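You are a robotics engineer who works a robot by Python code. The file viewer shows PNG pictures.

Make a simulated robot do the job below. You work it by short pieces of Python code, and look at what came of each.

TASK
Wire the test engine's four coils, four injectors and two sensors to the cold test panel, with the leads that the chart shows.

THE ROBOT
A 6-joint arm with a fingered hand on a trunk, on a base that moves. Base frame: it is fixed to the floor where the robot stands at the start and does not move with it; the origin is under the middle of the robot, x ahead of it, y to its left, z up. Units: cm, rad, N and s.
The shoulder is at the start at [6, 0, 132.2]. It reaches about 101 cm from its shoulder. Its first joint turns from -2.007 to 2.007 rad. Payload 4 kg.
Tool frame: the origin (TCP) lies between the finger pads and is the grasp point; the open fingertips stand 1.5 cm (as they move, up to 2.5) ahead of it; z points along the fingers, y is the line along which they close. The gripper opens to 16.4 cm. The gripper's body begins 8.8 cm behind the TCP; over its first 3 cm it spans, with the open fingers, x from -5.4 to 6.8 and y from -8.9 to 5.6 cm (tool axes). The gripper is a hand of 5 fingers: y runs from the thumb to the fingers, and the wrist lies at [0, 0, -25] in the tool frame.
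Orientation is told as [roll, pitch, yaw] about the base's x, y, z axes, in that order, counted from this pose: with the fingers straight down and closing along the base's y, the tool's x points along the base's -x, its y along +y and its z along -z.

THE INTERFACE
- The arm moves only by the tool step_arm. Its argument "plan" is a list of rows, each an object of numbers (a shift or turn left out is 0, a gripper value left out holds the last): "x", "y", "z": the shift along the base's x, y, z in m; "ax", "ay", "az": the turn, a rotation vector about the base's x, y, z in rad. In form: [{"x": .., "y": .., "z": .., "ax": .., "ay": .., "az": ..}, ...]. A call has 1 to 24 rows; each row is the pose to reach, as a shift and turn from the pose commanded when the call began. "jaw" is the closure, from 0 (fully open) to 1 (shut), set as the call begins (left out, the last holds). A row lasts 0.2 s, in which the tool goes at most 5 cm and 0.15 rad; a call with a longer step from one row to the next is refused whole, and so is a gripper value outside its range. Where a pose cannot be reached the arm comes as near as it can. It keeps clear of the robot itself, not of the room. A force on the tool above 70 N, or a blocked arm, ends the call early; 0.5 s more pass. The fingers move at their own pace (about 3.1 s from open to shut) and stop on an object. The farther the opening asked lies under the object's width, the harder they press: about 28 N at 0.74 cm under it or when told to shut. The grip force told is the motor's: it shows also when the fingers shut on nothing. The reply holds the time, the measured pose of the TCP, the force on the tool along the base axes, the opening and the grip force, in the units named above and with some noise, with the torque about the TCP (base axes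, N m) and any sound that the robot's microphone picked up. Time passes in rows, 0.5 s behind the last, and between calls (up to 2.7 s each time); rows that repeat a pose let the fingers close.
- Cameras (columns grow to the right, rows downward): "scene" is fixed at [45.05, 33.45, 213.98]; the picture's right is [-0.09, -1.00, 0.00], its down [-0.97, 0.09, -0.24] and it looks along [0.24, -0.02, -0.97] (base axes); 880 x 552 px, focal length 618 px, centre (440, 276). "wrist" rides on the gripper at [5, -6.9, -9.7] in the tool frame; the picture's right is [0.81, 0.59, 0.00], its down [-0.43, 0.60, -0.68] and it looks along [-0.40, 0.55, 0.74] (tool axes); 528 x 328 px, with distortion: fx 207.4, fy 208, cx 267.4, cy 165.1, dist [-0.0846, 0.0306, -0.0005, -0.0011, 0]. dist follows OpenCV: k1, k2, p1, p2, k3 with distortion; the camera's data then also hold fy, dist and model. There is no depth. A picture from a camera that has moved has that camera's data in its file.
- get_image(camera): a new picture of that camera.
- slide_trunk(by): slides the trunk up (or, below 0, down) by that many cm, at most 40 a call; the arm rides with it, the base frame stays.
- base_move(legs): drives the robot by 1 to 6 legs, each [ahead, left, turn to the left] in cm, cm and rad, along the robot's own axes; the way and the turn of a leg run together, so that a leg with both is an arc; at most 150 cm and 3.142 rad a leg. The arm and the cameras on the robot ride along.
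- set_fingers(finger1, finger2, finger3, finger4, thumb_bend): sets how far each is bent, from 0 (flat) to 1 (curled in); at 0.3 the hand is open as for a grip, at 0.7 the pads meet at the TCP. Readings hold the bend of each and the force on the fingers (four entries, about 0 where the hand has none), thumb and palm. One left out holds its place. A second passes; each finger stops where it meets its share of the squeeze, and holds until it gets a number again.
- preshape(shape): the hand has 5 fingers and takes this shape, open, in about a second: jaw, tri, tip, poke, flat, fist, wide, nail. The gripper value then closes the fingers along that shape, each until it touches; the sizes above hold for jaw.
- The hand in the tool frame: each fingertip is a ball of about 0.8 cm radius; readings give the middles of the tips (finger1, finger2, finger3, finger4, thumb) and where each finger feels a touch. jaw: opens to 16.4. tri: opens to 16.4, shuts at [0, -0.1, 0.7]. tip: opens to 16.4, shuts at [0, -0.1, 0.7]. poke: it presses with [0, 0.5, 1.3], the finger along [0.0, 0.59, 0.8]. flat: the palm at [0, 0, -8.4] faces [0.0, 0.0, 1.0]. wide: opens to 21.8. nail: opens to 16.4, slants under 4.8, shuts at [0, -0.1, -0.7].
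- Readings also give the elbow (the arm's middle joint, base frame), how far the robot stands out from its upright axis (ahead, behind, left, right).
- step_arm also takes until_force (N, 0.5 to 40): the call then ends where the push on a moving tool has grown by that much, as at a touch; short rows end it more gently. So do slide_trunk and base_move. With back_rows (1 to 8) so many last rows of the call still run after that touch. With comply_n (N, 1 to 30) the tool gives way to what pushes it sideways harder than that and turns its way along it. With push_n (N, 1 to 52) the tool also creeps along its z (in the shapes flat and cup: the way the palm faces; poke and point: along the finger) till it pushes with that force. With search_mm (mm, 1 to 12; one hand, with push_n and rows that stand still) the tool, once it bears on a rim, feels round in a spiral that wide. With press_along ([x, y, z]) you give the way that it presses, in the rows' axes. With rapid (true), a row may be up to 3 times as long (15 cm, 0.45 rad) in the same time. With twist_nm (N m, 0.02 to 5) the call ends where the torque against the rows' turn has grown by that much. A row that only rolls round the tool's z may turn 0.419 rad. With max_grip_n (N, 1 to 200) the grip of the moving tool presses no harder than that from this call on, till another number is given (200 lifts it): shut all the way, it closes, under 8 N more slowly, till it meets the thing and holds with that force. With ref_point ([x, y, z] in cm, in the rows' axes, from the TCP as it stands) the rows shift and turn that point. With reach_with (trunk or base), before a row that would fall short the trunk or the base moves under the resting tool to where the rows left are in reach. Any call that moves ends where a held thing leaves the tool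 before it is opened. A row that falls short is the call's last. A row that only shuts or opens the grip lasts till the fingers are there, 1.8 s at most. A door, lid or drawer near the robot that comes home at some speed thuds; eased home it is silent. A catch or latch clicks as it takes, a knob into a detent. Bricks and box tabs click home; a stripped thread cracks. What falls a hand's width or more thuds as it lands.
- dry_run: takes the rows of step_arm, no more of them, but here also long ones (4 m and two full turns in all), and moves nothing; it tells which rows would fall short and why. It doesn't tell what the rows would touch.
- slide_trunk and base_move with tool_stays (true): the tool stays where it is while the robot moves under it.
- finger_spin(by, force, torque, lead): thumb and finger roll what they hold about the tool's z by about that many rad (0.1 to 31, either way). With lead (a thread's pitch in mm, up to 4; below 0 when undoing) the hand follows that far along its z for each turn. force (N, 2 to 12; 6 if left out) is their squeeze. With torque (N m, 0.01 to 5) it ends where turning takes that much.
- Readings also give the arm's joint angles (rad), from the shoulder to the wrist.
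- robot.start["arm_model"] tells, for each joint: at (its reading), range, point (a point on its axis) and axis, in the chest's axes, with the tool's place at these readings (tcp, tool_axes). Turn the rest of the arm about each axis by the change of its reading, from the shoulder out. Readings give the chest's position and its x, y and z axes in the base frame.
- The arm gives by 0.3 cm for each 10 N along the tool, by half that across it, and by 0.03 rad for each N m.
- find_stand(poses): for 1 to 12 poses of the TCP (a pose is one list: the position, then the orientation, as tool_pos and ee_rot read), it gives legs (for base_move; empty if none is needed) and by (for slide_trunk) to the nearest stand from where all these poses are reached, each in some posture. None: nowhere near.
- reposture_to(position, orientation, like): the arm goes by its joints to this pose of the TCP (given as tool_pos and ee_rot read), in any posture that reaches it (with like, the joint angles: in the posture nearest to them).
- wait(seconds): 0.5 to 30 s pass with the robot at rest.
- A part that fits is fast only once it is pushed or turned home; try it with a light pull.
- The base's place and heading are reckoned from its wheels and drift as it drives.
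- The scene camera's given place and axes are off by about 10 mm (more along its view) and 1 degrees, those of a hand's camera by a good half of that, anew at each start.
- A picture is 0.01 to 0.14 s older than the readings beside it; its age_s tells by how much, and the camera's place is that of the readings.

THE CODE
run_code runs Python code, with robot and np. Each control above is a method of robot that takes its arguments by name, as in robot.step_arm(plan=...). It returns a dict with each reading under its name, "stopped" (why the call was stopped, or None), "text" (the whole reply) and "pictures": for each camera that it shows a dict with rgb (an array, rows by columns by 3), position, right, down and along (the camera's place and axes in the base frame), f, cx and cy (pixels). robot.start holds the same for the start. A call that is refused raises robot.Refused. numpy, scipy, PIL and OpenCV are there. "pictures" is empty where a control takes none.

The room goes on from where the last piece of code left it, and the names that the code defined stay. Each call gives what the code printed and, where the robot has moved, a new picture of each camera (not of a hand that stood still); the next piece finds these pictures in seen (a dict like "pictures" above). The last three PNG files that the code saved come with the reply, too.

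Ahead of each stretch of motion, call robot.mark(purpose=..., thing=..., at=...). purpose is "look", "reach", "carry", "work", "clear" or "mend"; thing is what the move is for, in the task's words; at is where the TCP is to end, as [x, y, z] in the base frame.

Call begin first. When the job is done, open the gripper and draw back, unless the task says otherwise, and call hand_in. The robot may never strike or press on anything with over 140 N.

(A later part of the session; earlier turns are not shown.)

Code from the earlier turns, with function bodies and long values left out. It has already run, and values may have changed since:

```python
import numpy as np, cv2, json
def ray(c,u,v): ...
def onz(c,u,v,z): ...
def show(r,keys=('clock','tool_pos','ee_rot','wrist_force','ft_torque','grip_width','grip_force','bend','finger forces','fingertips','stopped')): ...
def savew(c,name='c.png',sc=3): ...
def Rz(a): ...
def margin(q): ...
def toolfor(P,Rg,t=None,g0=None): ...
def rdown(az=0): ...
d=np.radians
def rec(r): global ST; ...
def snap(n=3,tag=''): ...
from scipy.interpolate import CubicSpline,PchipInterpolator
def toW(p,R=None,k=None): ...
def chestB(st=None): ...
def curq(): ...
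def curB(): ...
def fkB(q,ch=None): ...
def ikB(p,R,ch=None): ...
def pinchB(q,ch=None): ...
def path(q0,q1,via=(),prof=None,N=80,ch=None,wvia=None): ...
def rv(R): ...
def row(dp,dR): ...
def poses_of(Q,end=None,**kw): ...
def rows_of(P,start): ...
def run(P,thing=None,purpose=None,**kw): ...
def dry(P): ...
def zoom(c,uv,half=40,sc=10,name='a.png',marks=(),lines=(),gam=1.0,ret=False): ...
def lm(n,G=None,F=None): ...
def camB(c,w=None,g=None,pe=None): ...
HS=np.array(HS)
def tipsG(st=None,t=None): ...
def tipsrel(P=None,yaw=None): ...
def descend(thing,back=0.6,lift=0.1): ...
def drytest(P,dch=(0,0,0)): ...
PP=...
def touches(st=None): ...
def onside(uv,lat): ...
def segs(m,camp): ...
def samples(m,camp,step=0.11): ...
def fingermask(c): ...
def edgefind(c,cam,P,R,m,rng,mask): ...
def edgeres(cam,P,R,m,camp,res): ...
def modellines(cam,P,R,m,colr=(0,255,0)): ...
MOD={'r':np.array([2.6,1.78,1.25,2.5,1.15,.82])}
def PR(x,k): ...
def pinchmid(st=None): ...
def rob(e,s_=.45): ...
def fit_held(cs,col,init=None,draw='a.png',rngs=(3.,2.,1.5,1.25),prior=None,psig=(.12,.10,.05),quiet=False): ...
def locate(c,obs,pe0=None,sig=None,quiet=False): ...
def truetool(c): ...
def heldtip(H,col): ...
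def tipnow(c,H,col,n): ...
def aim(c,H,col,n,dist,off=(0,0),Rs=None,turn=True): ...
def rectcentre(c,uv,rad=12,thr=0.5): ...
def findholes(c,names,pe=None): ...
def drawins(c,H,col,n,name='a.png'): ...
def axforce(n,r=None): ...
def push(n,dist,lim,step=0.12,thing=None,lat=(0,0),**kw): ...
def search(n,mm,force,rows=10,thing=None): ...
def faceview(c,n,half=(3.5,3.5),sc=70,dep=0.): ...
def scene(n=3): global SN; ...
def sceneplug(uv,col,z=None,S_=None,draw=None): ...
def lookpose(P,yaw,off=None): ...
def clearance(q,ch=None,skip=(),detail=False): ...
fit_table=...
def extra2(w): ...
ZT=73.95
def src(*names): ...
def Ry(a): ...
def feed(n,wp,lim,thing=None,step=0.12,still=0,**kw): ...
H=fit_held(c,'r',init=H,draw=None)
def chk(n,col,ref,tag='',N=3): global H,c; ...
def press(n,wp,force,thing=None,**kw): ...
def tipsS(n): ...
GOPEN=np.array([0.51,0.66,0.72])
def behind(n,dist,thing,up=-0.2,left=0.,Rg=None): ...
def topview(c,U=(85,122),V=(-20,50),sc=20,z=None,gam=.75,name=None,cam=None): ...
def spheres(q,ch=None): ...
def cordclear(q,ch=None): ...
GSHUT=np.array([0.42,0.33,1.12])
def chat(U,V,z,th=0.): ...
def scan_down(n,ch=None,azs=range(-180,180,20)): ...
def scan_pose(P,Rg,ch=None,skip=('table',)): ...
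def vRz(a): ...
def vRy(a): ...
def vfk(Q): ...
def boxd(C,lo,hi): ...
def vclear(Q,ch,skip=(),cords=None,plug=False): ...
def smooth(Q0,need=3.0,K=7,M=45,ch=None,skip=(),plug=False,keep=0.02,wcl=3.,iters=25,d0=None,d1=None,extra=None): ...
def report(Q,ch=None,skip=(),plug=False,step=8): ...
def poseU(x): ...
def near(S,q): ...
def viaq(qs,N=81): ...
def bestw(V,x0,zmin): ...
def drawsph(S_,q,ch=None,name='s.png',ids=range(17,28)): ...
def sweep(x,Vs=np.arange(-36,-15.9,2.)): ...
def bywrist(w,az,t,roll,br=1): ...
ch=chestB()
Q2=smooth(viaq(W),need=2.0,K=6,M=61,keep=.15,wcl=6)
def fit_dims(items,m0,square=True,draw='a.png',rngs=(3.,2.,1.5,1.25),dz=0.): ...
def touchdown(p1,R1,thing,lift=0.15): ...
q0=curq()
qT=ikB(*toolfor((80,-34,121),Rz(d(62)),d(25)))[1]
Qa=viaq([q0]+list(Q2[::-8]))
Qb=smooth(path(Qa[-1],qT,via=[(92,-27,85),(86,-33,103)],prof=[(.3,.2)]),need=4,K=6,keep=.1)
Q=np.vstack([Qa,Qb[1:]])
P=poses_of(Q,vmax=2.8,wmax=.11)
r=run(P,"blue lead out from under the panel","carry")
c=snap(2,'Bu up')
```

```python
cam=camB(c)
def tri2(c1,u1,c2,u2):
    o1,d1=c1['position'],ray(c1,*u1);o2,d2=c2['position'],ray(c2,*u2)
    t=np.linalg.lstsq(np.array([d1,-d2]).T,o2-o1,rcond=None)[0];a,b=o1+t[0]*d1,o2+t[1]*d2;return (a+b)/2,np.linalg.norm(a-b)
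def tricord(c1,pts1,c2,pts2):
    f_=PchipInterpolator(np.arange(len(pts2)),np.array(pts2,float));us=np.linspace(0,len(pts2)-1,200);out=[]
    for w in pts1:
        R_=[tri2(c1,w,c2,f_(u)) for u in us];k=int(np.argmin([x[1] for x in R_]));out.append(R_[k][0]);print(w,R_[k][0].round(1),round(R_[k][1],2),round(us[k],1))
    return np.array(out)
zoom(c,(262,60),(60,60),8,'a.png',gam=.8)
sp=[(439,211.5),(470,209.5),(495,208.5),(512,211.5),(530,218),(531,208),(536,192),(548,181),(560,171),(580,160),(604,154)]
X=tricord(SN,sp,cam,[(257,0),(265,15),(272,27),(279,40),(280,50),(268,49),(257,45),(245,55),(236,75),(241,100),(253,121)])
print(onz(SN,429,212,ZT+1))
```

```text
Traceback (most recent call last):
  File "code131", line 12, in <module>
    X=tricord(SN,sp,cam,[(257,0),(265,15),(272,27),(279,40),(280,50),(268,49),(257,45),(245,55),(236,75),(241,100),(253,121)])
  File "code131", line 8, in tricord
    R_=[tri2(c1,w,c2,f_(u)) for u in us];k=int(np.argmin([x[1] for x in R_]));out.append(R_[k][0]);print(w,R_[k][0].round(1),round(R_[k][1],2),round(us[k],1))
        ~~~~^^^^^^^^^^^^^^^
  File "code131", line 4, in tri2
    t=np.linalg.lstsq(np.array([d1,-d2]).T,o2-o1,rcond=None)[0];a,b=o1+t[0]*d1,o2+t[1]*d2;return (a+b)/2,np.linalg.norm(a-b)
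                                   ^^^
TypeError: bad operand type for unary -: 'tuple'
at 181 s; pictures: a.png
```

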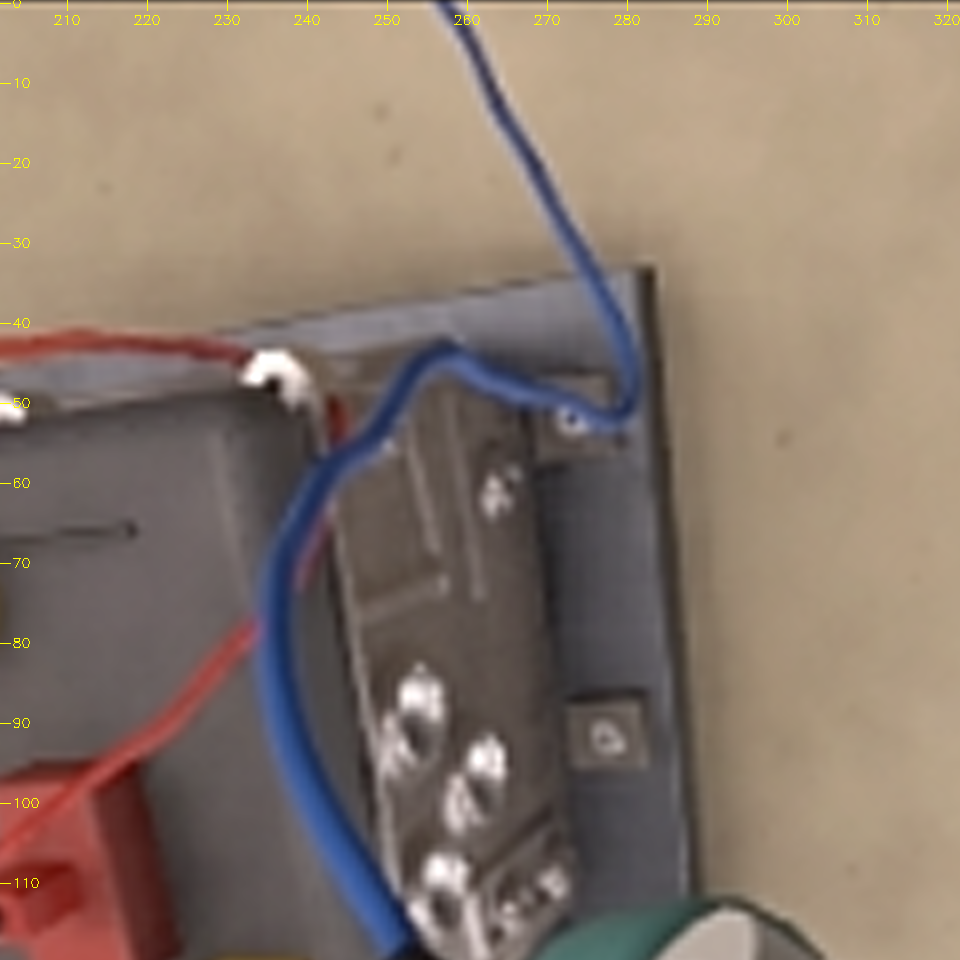

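```python
def tri2(c1,u1,c2,u2):
    o1,d1=ray(c1,*u1);o2,d2=ray(c2,*u2)
    t=np.linalg.lstsq(np.array([d1,-d2]).T,o2-o1,rcond=None)[0];a,b=o1+t[0]*d1,o2+t[1]*d2;return (a+b)/2,np.linalg.norm(a-b)
pairs=[((530,218),(279,52)),((560,171),(238,65)),((604,154),(253,119))]
for a,b in pairs: print(tri2(SN,a,cam,b))
X=tricord(cam,[(257,0),(268,21),(278,38)],SN,sp[:5]);X2=tricord(cam,[(268,49),(257,43),(249,54),(237,70),(241,100)],SN,sp[4:])
B_=onz(SN,429,212,ZT+1);L=np.vstack([B_,X,tri2(SN,*pairs[0][:1],cam,pairs[0][1])[0],X2,pinchB(curq())]);print(B_,np.linalg.norm(np.diff(L,axis=0),axis=1).sum())
```

```text
(array([ 83.65, -23.54,  91.29]), np.float64(0.0064738724676028985))
(array([ 84.1 , -26.8 , 111.77]), np.float64(0.15902660598409518))
(array([ 81.18, -32.  , 119.48]), np.float64(0.054145519751857135))
(257, 0) [ 93.9 -15.8  81.5] 0.02 1.1
(268, 21) [ 89.2 -20.3  87.3] 0.01 2.4
(278, 38) [ 86.  -22.8  89.1] 0.02 3.5
(268, 49) [ 84.6 -23.6  96.2] 0.01 1.1
(257, 43) [ 85.6 -24.7 102.3] 0.16 2.3
(249, 54) [ 84.8 -26.7 108.9] 0.0 3.6
(237, 70) [ 82.6 -21.2 103.2] 0.0 1.0
(241, 100) [ 82.2 -30.5 118.2] 0.02 5.5
[100.11  -7.52  74.95] 77.95417345912381
at 181 s; pictures: none, as the robot has not moved
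```

```python
q0=curq();tg=toolfor((73,-43,128),Rz(d(62)),d(25));q1=near(ikB(*tg),q0);Q=path(q0,q1);report(Q)
P=poses_of(Q,end=tg,vmax=2.5);r=run(P,"blue lead out from under the panel","carry");show(r,('finger forces',))
scene();zoom(SN,(520,220),(150,90),5,'s.png')
```

```text
min clear 7.62 at 80 (sphere 26), margin 0.27, min|j6| 0.69, rows 4
[80, -34, 121]:16.1 [79, -35, 122]:15.1 [78, -36, 122]:14.2 [78, -37, 123]:13.3 [77, -38, 124]:12.3 [76, -38, 124]:11.4 [76, -39, 125]:10.6 [75, -40, 126]:9.7 [74, -41, 127]:8.9 [74, -42, 127]:8.0 [73, -43, 128]:7.6
finger forces [5.1, 0.0, 5.1, 0.0, 0.0, 0.1]
>> touch: [[0.61, -0.12, 0.99], -, [-0.48, 0.86, 0.94], -, -]
>> joints allow a turn about the tool's z of: [4.538, -1.396]
at 185 s; pictures: scene, wrist, s.png
```

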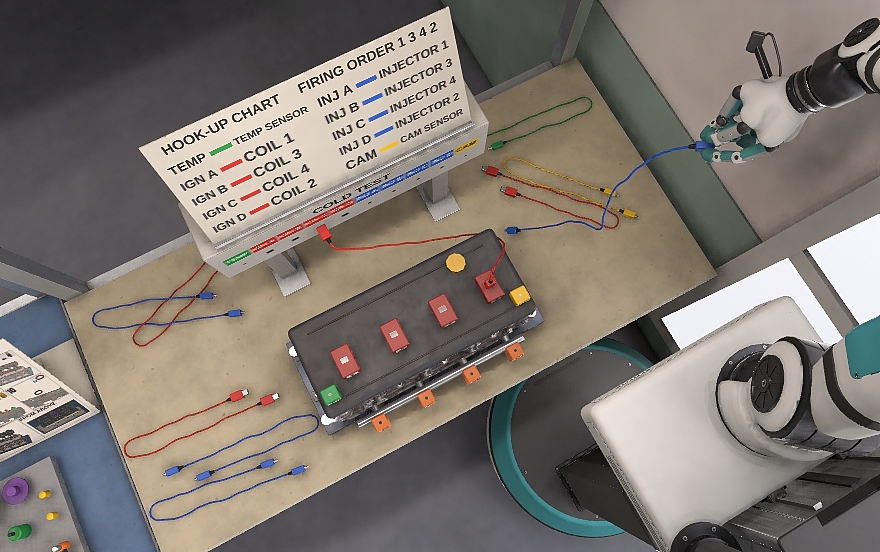

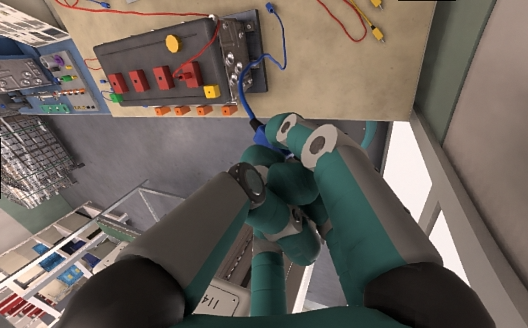

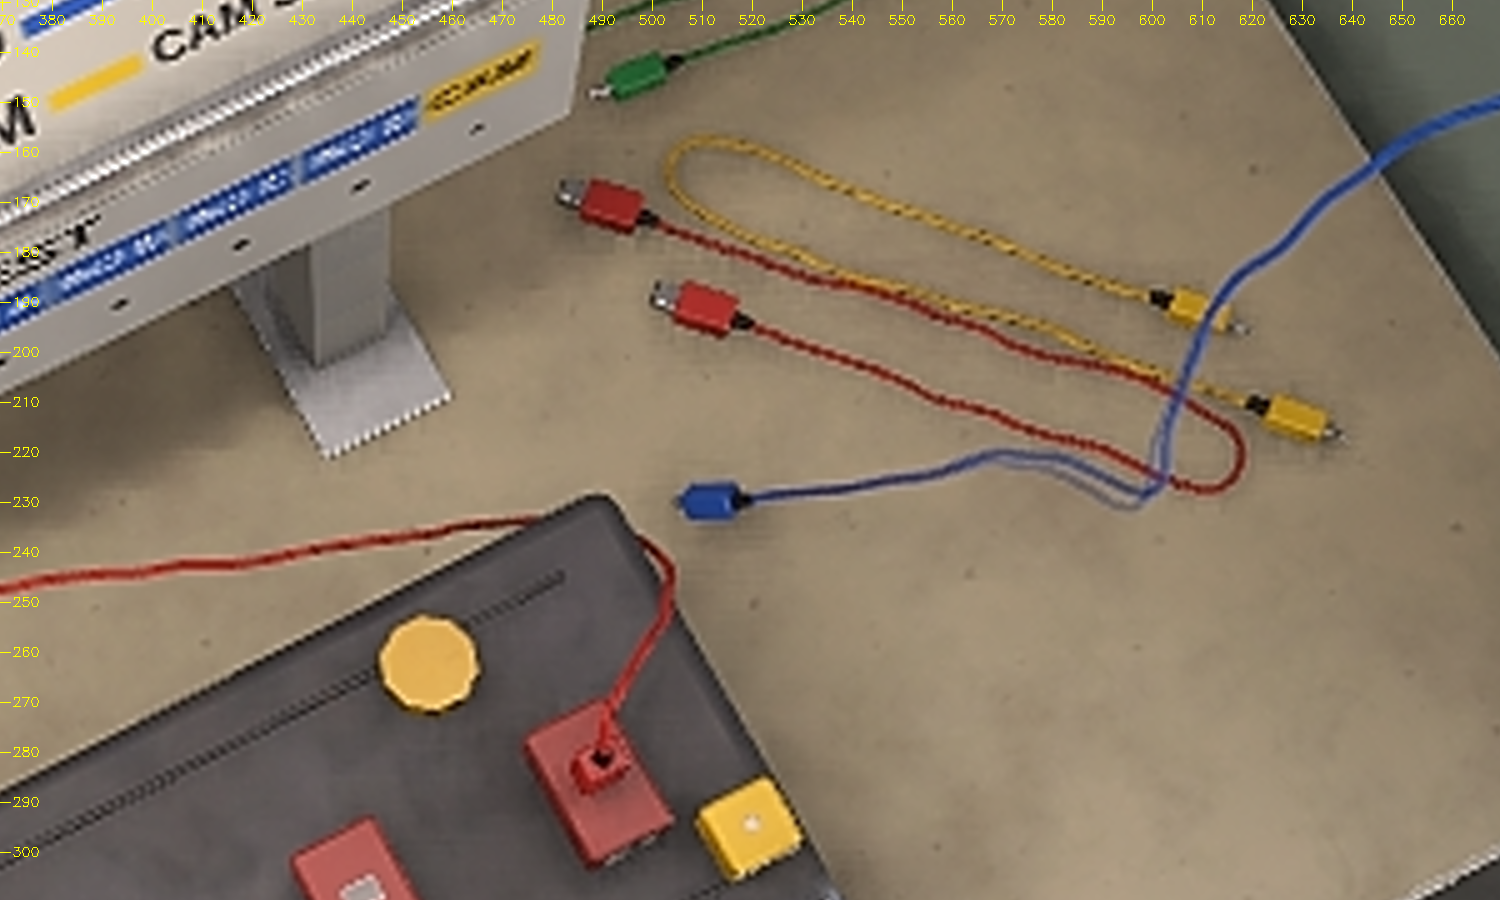

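```python
q0=curq();tg=toolfor((64,-42.5,ZT+2.3),Rz(d(58)),d(35.8));q1=near(ikB(*tg),q0);print(q0.round(2),q1.round(2))
Q=path(q0,q1,via=[(68.5,-43.5,126),(66,-36,108),(68.5,-33,90)]);report(Q,skip=('table',));Q=smooth(Q,need=3,K=6,keep=.3);report(Q,skip=('table',))
P=poses_of(Q,end=tg,vmax=3.2);print(len(P));dry(P)
```

```text
[ 0.73  0.18  2.22 -2.6  -0.92 -1.54] [ 1.01  1.66  1.58 -1.87 -0.59 -2.68]
min clear 2.17 at 80 (sphere 32), margin 0.21, min|j6| 0.59, rows 16
[73, -43, 128]:7.1 [69, -43, 126]:6.4 [67, -42, 122]:6.4 [66, -39, 116]:6.6 [66, -36, 109]:7.4 [66, -35, 103]:8.1 [68, -34, 97]:9.1 [68, -33, 91]:9.3 [68, -34, 86]:6.9 [66, -37, 81]:3.7 [64, -42, 76]:2.2
min clear 2.17 at 80 (sphere 32), margin 0.26, min|j6| 0.59, rows 15
[73, -43, 128]:6.2 [69, -43, 126]:3.9 [67, -42, 122]:3.3 [66, -39, 116]:3.3 [66, -37, 109]:4.2 [67, -35, 103]:5.2 [68, -33, 97]:6.7 [68, -33, 91]:7.2 [68, -34, 86]:5.5 [66, -38, 81]:3.3 [64, -42, 76]:2.2
20
every row is in reach
fingertips at the last pose, as now bent (base frame): [[75.9, -15.2, 76.4], [74.8, -15.2, 78.7], [73.4, -14.7, 76.3], [75.4, -18.4, 79.2], [72.1, -19.8, 79.7]]
at 185 s; pictures: scene, wrist
```

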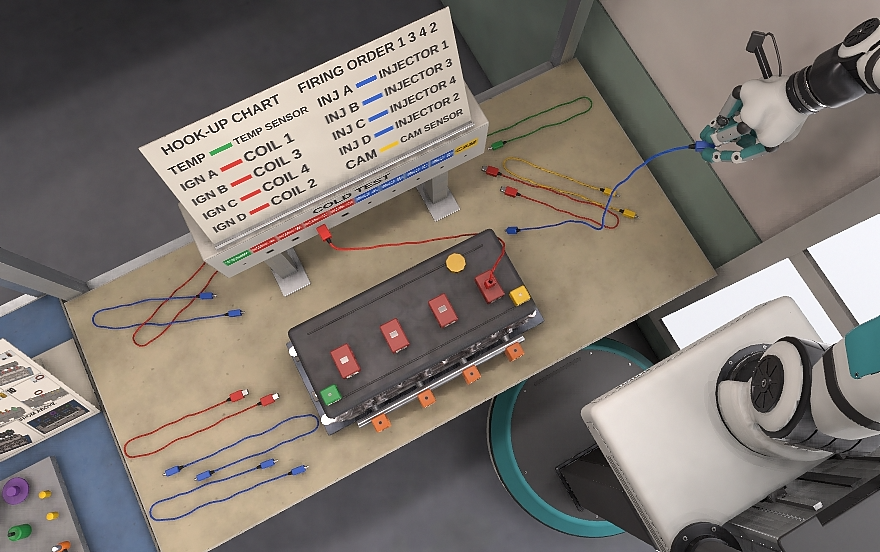

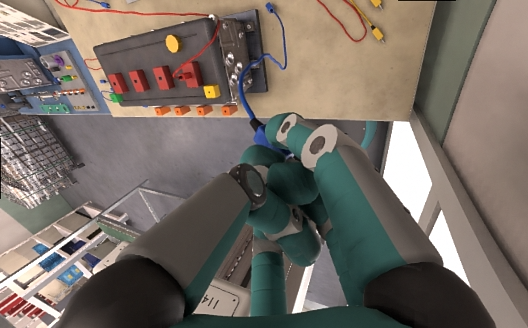

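```python
tg=toolfor((65,-39.5,ZT+2.3),Rz(d(60)),d(35.8));q1=near(ikB(*tg),q0)
Q=path(q0,q1,via=[(68.5,-43,126),(66,-35,108),(69.5,-31,90)]);report(Q,skip=('table',))
P=poses_of(Q,end=tg,vmax=3.2);r=run(P,"blue lead to the free part of the table","carry");show(r,('finger forces',))
c=snap(2,'Bu low');scene();zoom(SN,(580,260),(120,80),6,'s.png')
```

```text
min clear 3.81 at 80 (sphere 32), margin 0.20, min|j6| 0.59, rows 16
[73, -43, 128]:7.4 [69, -43, 126]:6.8 [67, -42, 122]:6.8 [66, -38, 116]:7.0 [66, -35, 109]:8.0 [67, -34, 103]:9.0 [68, -32, 97]:10.5 [69, -31, 91]:11.0 [69, -32, 86]:8.9 [68, -35, 81]:5.5 [65, -39, 76]:3.8
finger forces [5.0, 0.0, 5.2, 0.0, 0.1, 0.0]
>> touch: [[0.62, -0.08, 1.06], -, [-0.54, 0.82, 0.94], -, -]
>> joints allow a turn about the tool's z of: [5.76, -0.175]
at 190 s; pictures: scene, wrist, s.png
```

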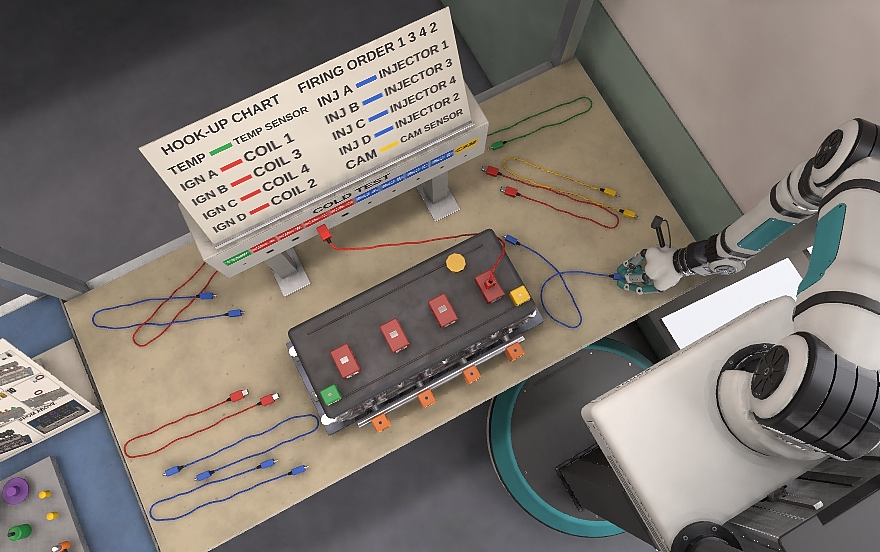

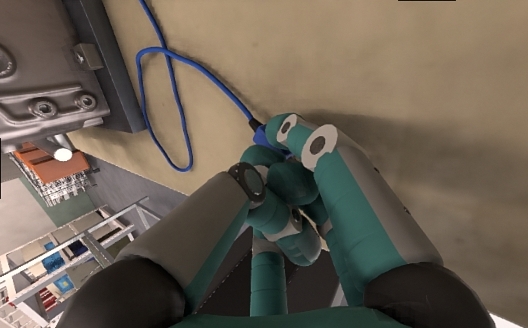

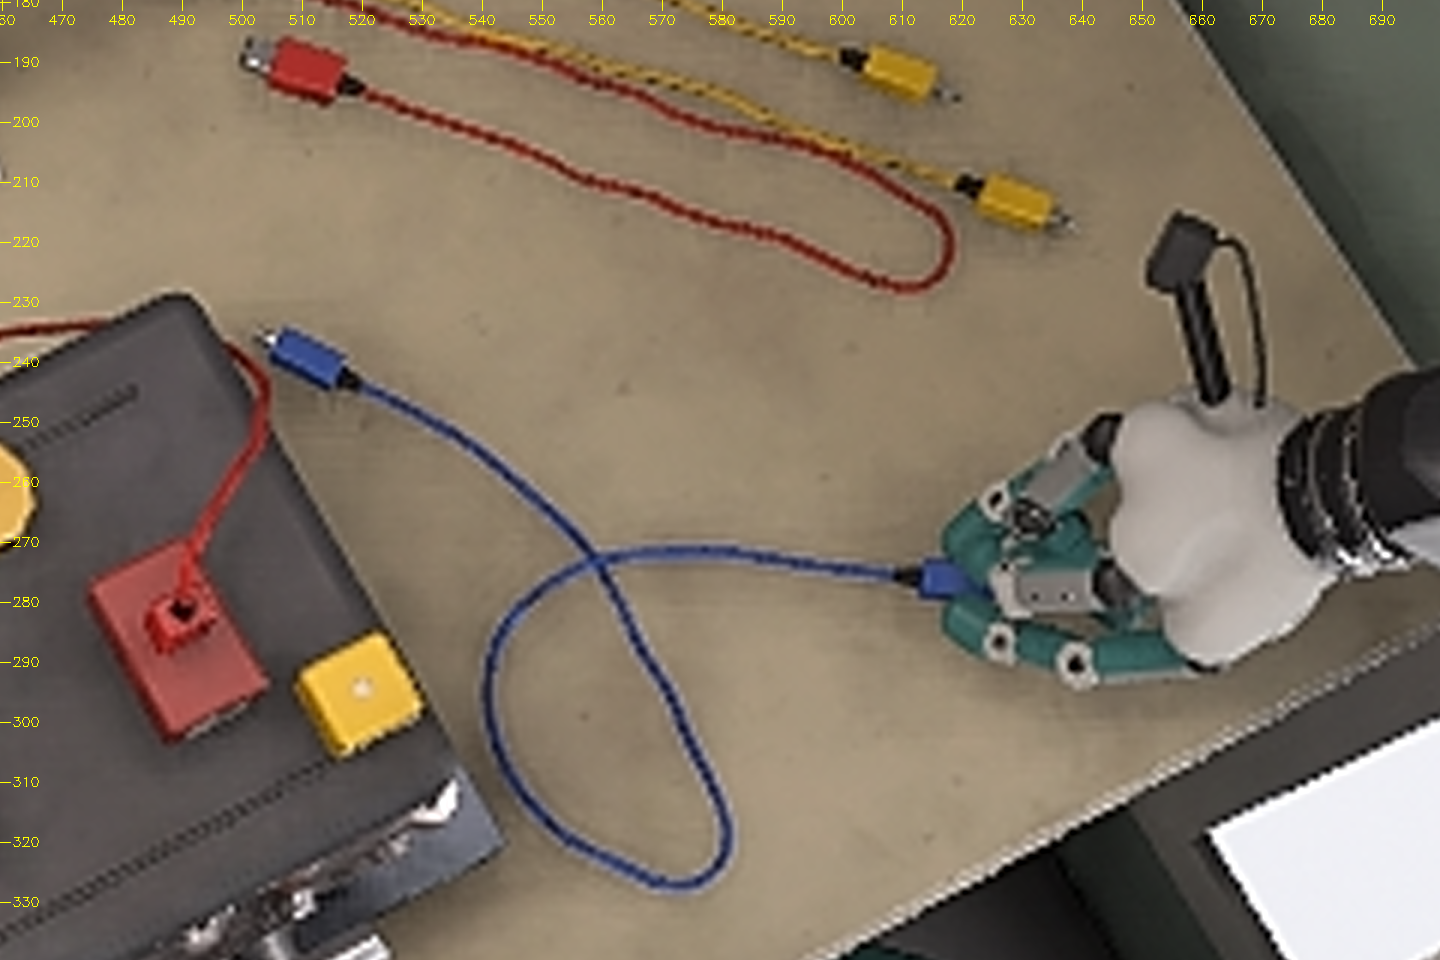

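```python
p0,R0=curB();P=[(p0+[0,0,-z_],R0) for z_ in(0.4,0.75,0.95,1.1,1.25,1.4,1.55)];P.append((P[-1][0]+[0,0,.15],R0))
robot.mark(purpose="carry",thing="blue lead to the free part of the table",at=[float(v) for v in toW(p0+[0,0,-1.1])])
r=rec(robot.step_arm(plan=rows_of(P,curB()),until_force=1.5,back_rows=1));show(r,('finger forces',))
PLUG=pinchB(curq());PYAW=d(60);tipsrel()
robot.mark(purpose="clear",thing="blue lead",at=[float(v) for v in ST['tool_pos']])
r=rec(robot.set_fingers(finger1=0.615,finger3=0.615));show(r,('finger forces',))
c=snap(2,'Bu laid');zoom(c,(272,135),(50,36),12,'a.png',gam=.65);Pa,ya=fit_table(c,PLUG,d(-120),'b',draw='b.png')
```

```text
finger forces [5.2, 0.1, 5.3, 0.0, 0.1, 0.1]
>> touch: [[0.62, -0.09, 0.88], -, [-0.52, 0.69, 0.98], -, -]
>> joints allow a turn about the tool's z of: [5.76, -0.175]
>> a touch in row 6; it went on from row 8
tips f1,f3 (fwd,left,above table) [[0.06, -1.24, 1.39], [0.11, 1.27, 1.29]]
finger forces [0.1, 0.0, 0.0, 0.0, 0.0, 0.1]
>> mean force: [-0.05, 0.12, -0.08]
flat fit [ 65.86 -40.19  74.59] yaw -137.4 n 40 med 0.22
table fit [ 65.86 -40.22] yaw -139.1 n 61 med 0.21
at 194 s; pictures: scene, wrist, a.png, b.png
```

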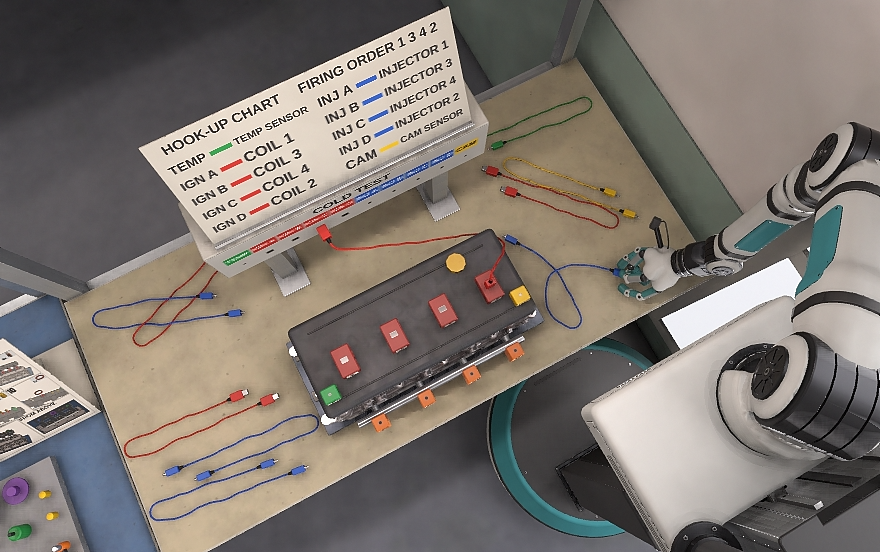

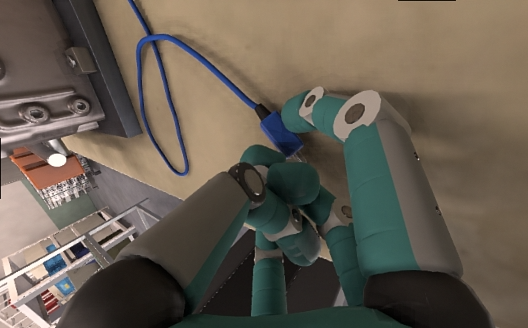

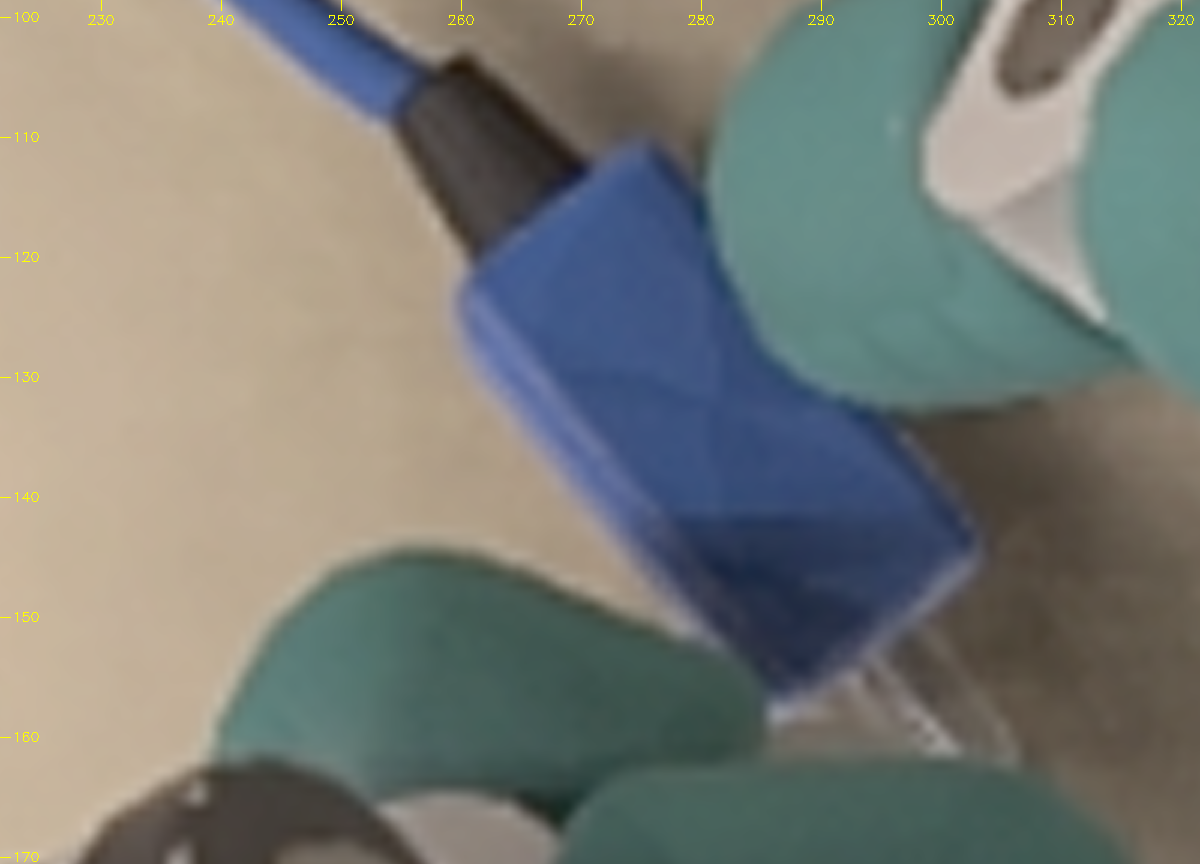

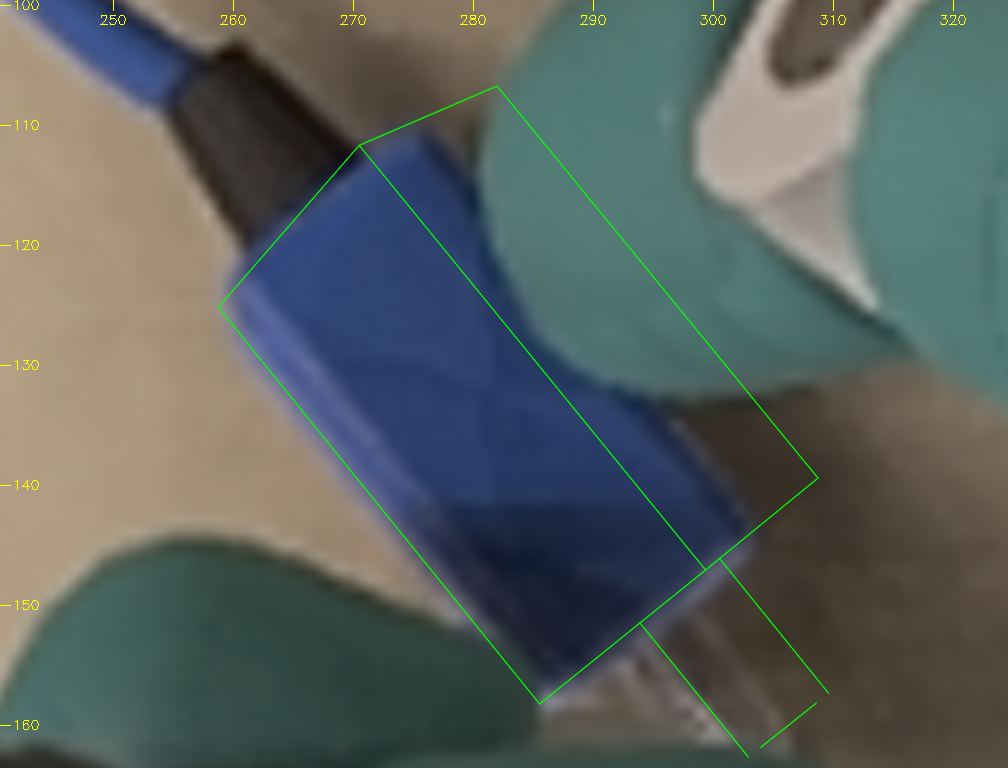

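```python
G0=GOPEN.copy();ch=chestB()
for az in range(-90,1,10):
    for q in ikB(*toolfor(lm('i4')+[0,0,2.8],rdown(d(az)),g0=GSHUT)):
        if margin(q)>0.05: 
            cl=vclear(q,ch,('inj4',))[0];p,R,e,w=fkB(q);print(az,q.round(2),cl.min().round(1),cl.argmin(),'wrist',w.round(0),'cam',(p+R@HS[23,:3]).round(0))
print([q.round(2) for q in ikB(*toolfor(*lookpose([65.8,-40.2],d(-135))))])
```

```text
-90 [-1.02  1.53  1.44 -0.48  1.07 -2.61] -2.8 23 wrist [ 61.  13. 103.] cam [70.  4. 92.]
-90 [-1.02  1.53  1.44  2.66 -1.07  0.53] -2.8 23 wrist [ 61.  13. 103.] cam [70.  4. 92.]
-80 [-1.09  1.52  1.51 -0.6   1.02 -2.59] -2.8 23 wrist [ 57.  13. 103.] cam [68.  5. 92.]
-80 [-1.09  1.52  1.51  2.54 -1.02  0.55] -2.8 23 wrist [ 57.  13. 103.] cam [68.  5. 92.]
-70 [-1.15  1.51  1.58 -0.73  0.96 -2.56] -1.3 23 wrist [ 54.  12. 103.] cam [65.  6. 92.]
-70 [-1.15  1.51  1.58  2.42 -0.96  0.59] -1.3 23 wrist [ 54.  12. 103.] cam [65.  6. 92.]
-60 [-1.22  1.5   1.66 -0.87  0.92 -2.5 ] 1.0 2 wrist [ 50.  10. 103.] cam [63.  6. 92.]
-60 [-1.22  1.5   1.66  2.27 -0.92  0.64] 1.0 2 wrist [ 50.  10. 103.] cam [63.  6. 92.]
-50 [-1.28  1.49  1.74 -1.03  0.88 -2.42] 2.0 2 wrist [ 47.   8. 103.] cam [60.  7. 92.]
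-50 [-1.28  1.49  1.74  2.11 -0.88  0.72] 2.0 2 wrist [ 47.   8. 103.] cam [60.  7. 92.]
-40 [-1.33  1.5   1.81 -1.22  0.86 -2.32] 2.7 0 wrist [ 45.   6. 103.] cam [58.  6. 92.]
-40 [-1.33  1.5   1.81  1.92 -0.86  0.82] 2.7 0 wrist [ 45.   6. 103.] cam [58.  6. 92.]
-30 [-1.38  1.51  1.88 -1.42  0.86 -2.2 ] 3.0 0 wrist [ 42.   3. 103.] cam [55.  5. 92.]
-30 [-1.38  1.51  1.88  1.72 -0.86  0.94] 3.0 0 wrist [ 42.   3. 103.] cam [55.  5. 92.]
-20 [-1.41  1.53  1.95 -1.63  0.9  -2.09] 1.5 26 wrist [ 41.  -1. 103.] cam [53.  4. 92.]
-20 [-1.41  1.53  1.95  1.51 -0.9   1.06] 1.5 26 wrist [ 41.  -1. 103.] cam [53.  4. 92.]
-10 [-1.43  1.56  2.01 -1.83  0.97 -1.99] -2.1 26 wrist [ 40.  -4. 103.] cam [51.  3. 92.]
-10 [-1.43  1.56  2.01  1.31 -0.97  1.16] -2.1 26 wrist [ 40.  -4. 103.] cam [51.  3. 92.]
0 [-1.42  1.6   2.07 -2.03  1.08 -1.92] -5.2 26 wrist [ 40.  -8. 103.] cam [49.  1. 92.]
0 [-1.42  1.6   2.07  1.11 -1.08  1.22] -5.2 26 wrist [ 40.  -8. 103.] cam [49.  1. 92.]
[array([ 0.03,  1.59,  1.49, -0.74,  0.7 ,  0.55]), array([ 0.03,  1.59,  1.49,  2.4 , -0.7 , -2.59])]
at 194 s; pictures: none, as the robot has not moved
```

```python
def goto(tg,thing,purpose,via=(),br=None,prof=None,need=3.,plug=False,skip=(),go=True,keep=.1,K=7,wvia=None,**kw):
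    """plan a smooth, clear path to the tool pose tg; br: 0 for wrist bend > 0, 1 for < 0"""
    global QQ,PP
    q0=curq();S=ikB(*tg);q1=near(S,q0) if br is None else S[br]
    QQ=smooth(path(q0,q1,via=via,prof=prof,wvia=wvia),need=need,K=K,M=53,keep=keep,plug=plug,skip=skip);report(QQ,skip=skip,plug=plug,step=10);print(q0.round(2),'->',q1.round(2))
    PP=poses_of(QQ,end=tg,**kw)
    idx=np.unique(np.linspace(0,len(PP)-1,min(24,len(PP))).round().astype(int));t=robot.dry_run(plan=rows_of([PP[i] for i in idx],curB()))['text'].split('\n')[0];print(len(PP),'rows;',t[:300])
    if go and t.startswith('every row'): return goto_run(thing,purpose)
def goto_run(thing,purpose):
    r=run(PP,thing,purpose);print('at',curq().round(2),'off',(curB()[0]-PP[-1][0]).round(2),'fingers',r['finger forces'][0],r['finger forces'][2],[l for l in r['text'].split('\n') if 'heard' in l]);return r
pm=pinchB(curq())
goto(toolfor(*lookpose([65.8,-40.2],d(-135))),"blue lead's first plug","reach",via=[pm+[0,0,4],pm+[1.5,1,9]],br=0,prof=[(.15,.02),(.85,.95)],go=False)
```

```text
min clear 0.41 at 0 (sphere 0), margin 0.28, min|j6| 0.00, rows 28
[65, -40, 75]:0.4 [65, -40, 77]:0.9 [65, -40, 79]:2.3 [65, -40, 81]:4.5 [65, -40, 83]:7.0 [66, -39, 84]:8.1 [67, -39, 83]:7.2 [68, -38, 82]:5.6 [69, -37, 80]:4.7
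[ 0.94  1.68  1.59 -1.79 -0.59 -2.73] -> [ 0.03  1.59  1.49 -0.74  0.7   0.55]
29 rows; would fall short: row 22 (row 22: joint 4 at its end (1 is at the shoulder); short by 0.9 cm and 4.59 rad; another posture of the arm reaches the last pose; with reach_with the robot looks for a place from which the rows are in reach)
at 194 s; pictures: scene, wrist
```

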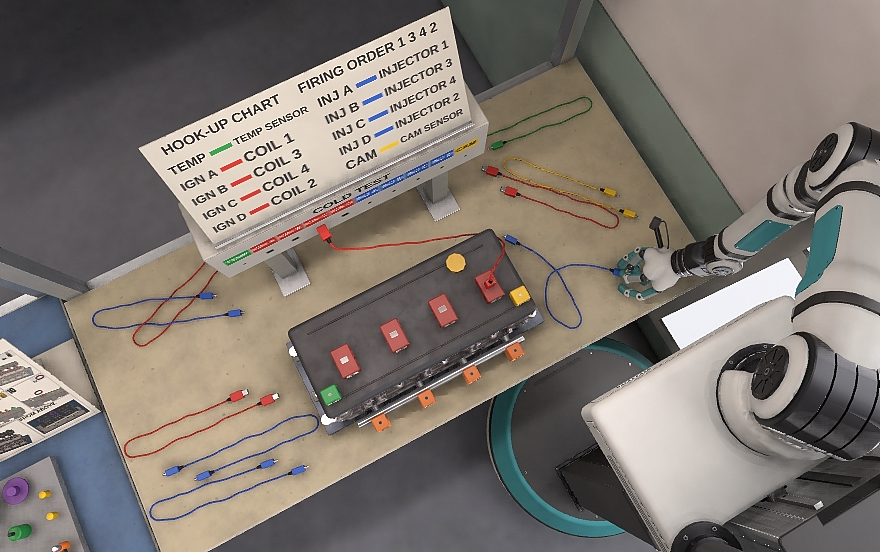

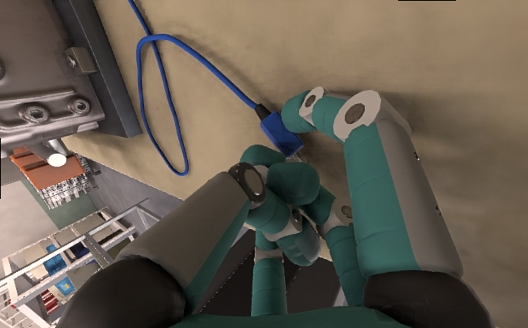

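```python
def rows_of(P,start):
    p0,R0=toW(*start);out=[];last=np.zeros(3)
    for p,R in P:
        p,R=toW(p,R);v=rv(R@R0.T);n=np.linalg.norm(v)
        if n>1.5:
            v2=v-2*np.pi*v/n
            if np.linalg.norm(v2-last)<np.linalg.norm(v-last): v=v2
        last=v;s=(p-p0)/100;out.append(dict(x=float(s[0]),y=float(s[1]),z=float(s[2]),ax=float(v[0]),ay=float(v[1]),az=float(v[2])))
    return out
print(row(np.array([1.,2,3]),Rz(.1)))
goto(toolfor(*lookpose([65.8,-40.2],d(-135))),"blue lead's first plug","reach",via=[pm+[0,0,4],pm+[1.5,1,9]],br=0,prof=[(.15,.02),(.85,.95)],go=False)
```

```text
{'x': np.float64(0.01), 'y': np.float64(0.02), 'z': np.float64(0.03), 'ax': np.float64(0.0), 'ay': np.float64(0.0), 'az': np.float64(0.1)}
min clear 0.41 at 0 (sphere 0), margin 0.28, min|j6| 0.00, rows 28
[65, -40, 75]:0.4 [65, -40, 77]:0.9 [65, -40, 79]:2.3 [65, -40, 81]:4.5 [65, -40, 83]:7.0 [66, -39, 84]:8.1 [67, -39, 83]:7.2 [68, -38, 82]:5.6 [69, -37, 80]:4.7
[ 0.94  1.68  1.59 -1.79 -0.59 -2.73] -> [ 0.03  1.59  1.49 -0.74  0.7   0.55]
29 rows; every row is in reach
at 194 s; pictures: scene, wrist
```

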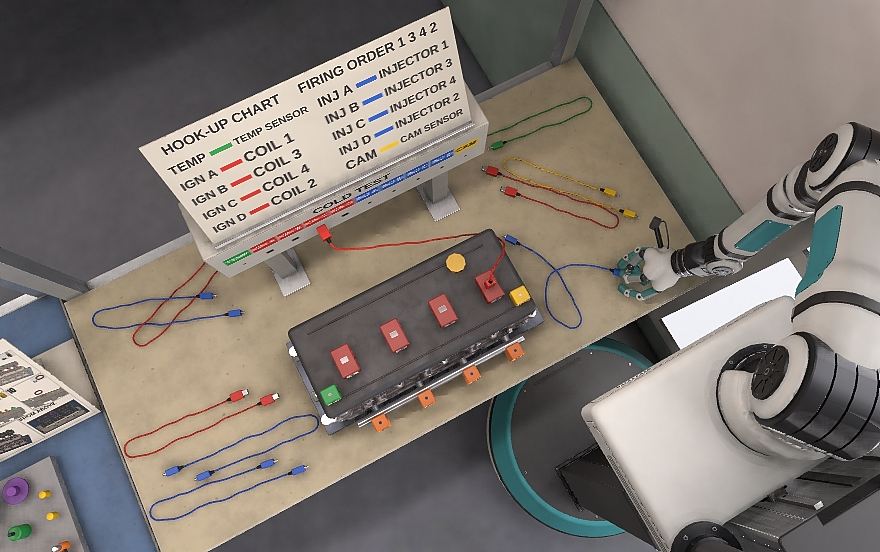

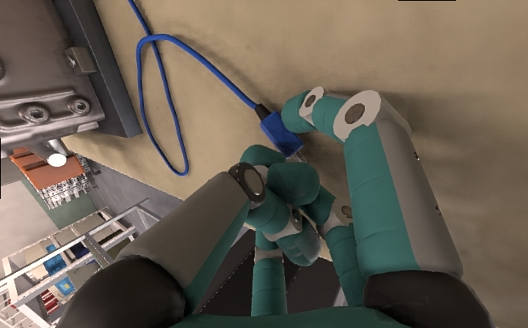

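```python
goto_run("blue lead's first plug","reach")
c=snap(3,'look BA');savew(c,'c.png',2);PLUG,PYAW=fit_table(c,[65.8,-40.2],d(-135),'b')
```

```text
at [ 0.03  1.58  1.49 -0.74  0.7   0.55] off [0.06 0.22 0.05] fingers 0.0 0.0 []
flat fit [ 66.34 -40.82  74.59] yaw -133.8 n 63 med 0.36
table fit [ 66.33 -40.77] yaw -135.6 n 99 med 0.19
at 201 s; pictures: scene, wrist, c.png, a.png
```

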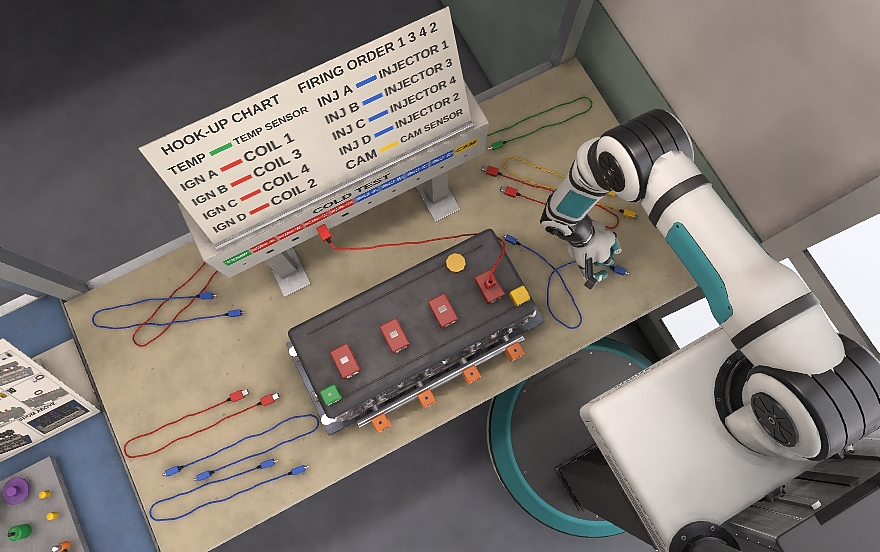

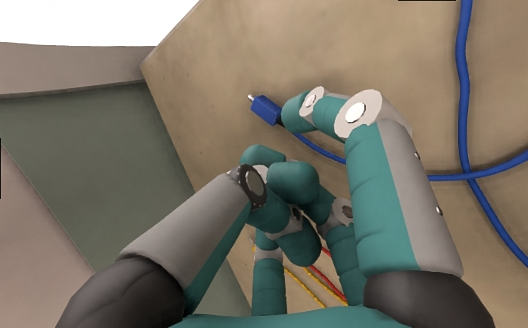

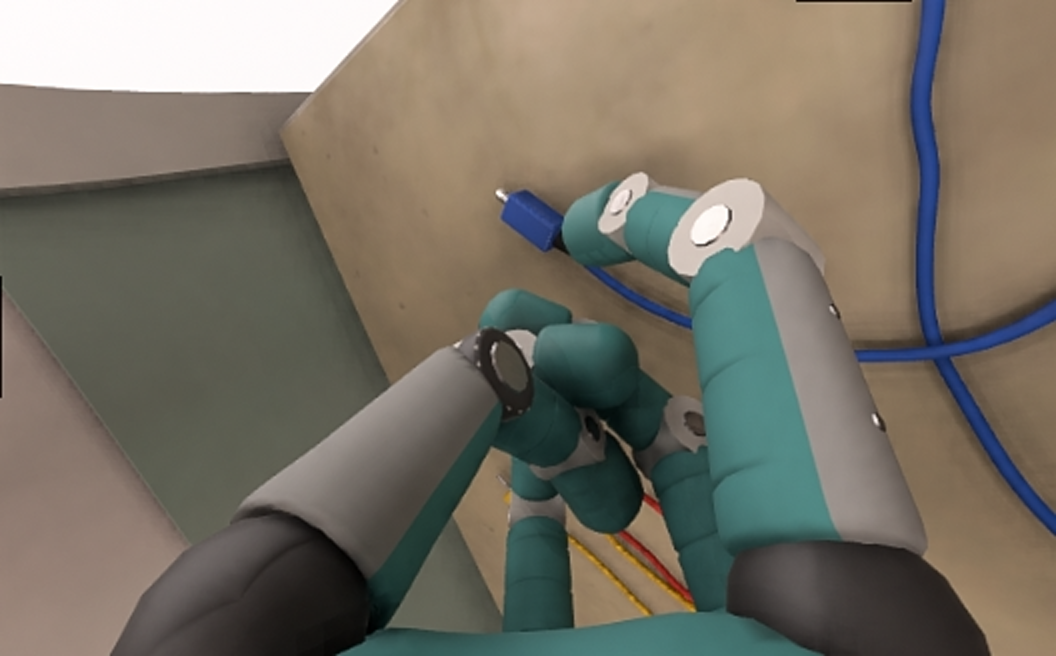

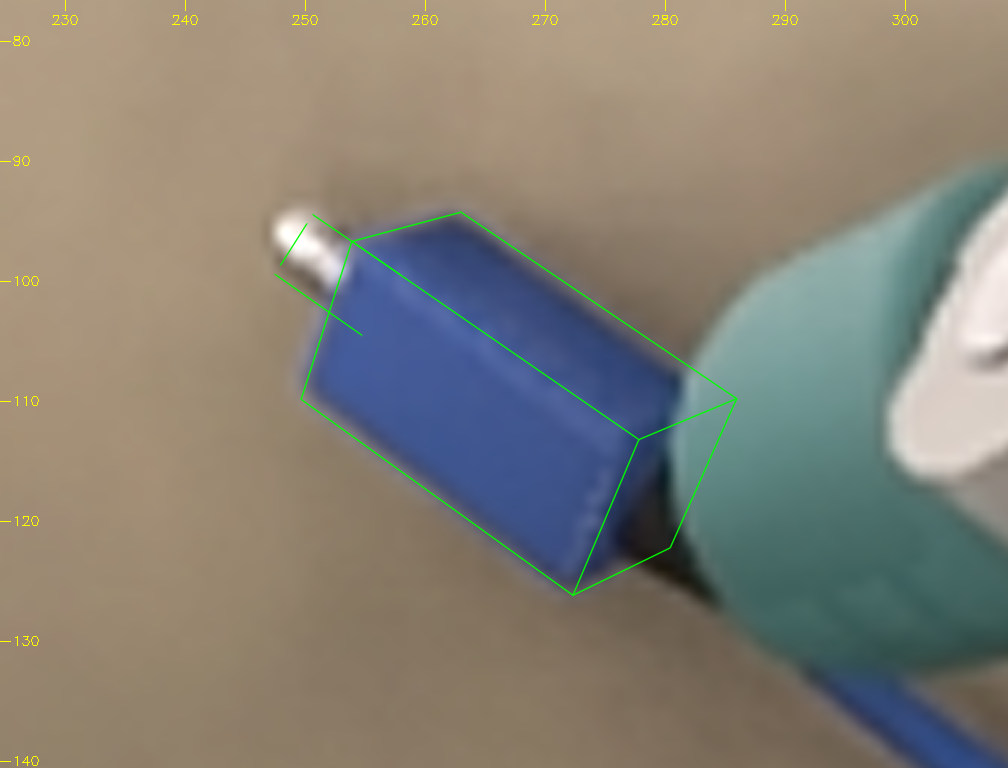

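```python
def pick(thing,col,back=1.0,bend=0.71):
    global c,H,G0
    descend(thing,back=back,lift=0.12)
    r=rec(robot.set_fingers(finger1=bend,finger3=bend));show(r,('bend','finger forces'));tipsrel()
    c=snap(3,'held '+thing);G0=np.array(tipsG()[0]);m=MOD[col]
    p,R=truetool(c);init=(R.T@(np.array([PLUG[0],PLUG[1],ZT+.12+m[2]/2])-p),R.T@Rz(PYAW));H=fit_held(c,col,init=init)
K=('finger forces',)
pick("blue lead's first plug",'b')
```

```text
finger forces [0.0, 0.0, 0.1, 0.0, 0.0, 0.1]
wrist_force [0.3, 0.2, 0.1]
>> joints allow a turn about the tool's z of: [2.443, -3.491]
>> a touch in row 6; it went on from row 7
>> stopped in row 7: the held thing left the tool; the commanded pose is now the measured one
tips f1,f3 (fwd,left,above table) [[-0.99, -2.46, 1.07], [-1.02, 2.62, 1.23]]
bend [0.67, 0.81, 0.66, 0.92, 1.0]
finger forces [5.3, 0.0, 5.2, 0.0, 0.0, 0.1]
>> mean force: [0.24, 0.47, 0.44]
>> touch: [[0.63, -0.2, 0.89], -, [-0.38, 0.66, 0.88], -, -]
tips f1,f3 (fwd,left,above table) [[-0.34, -1.21, 1.28], [-0.33, 1.33, 1.15]]
held: centre [ 0.48 -0.01 -0.36] roll,pitch,yaw [-1.6  5.1 -0.3] sd [2.2 2.  1.7] tip [ 2.75 -0.03 -0.56] score 23
at 206 s; pictures: scene, wrist, a.png
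```

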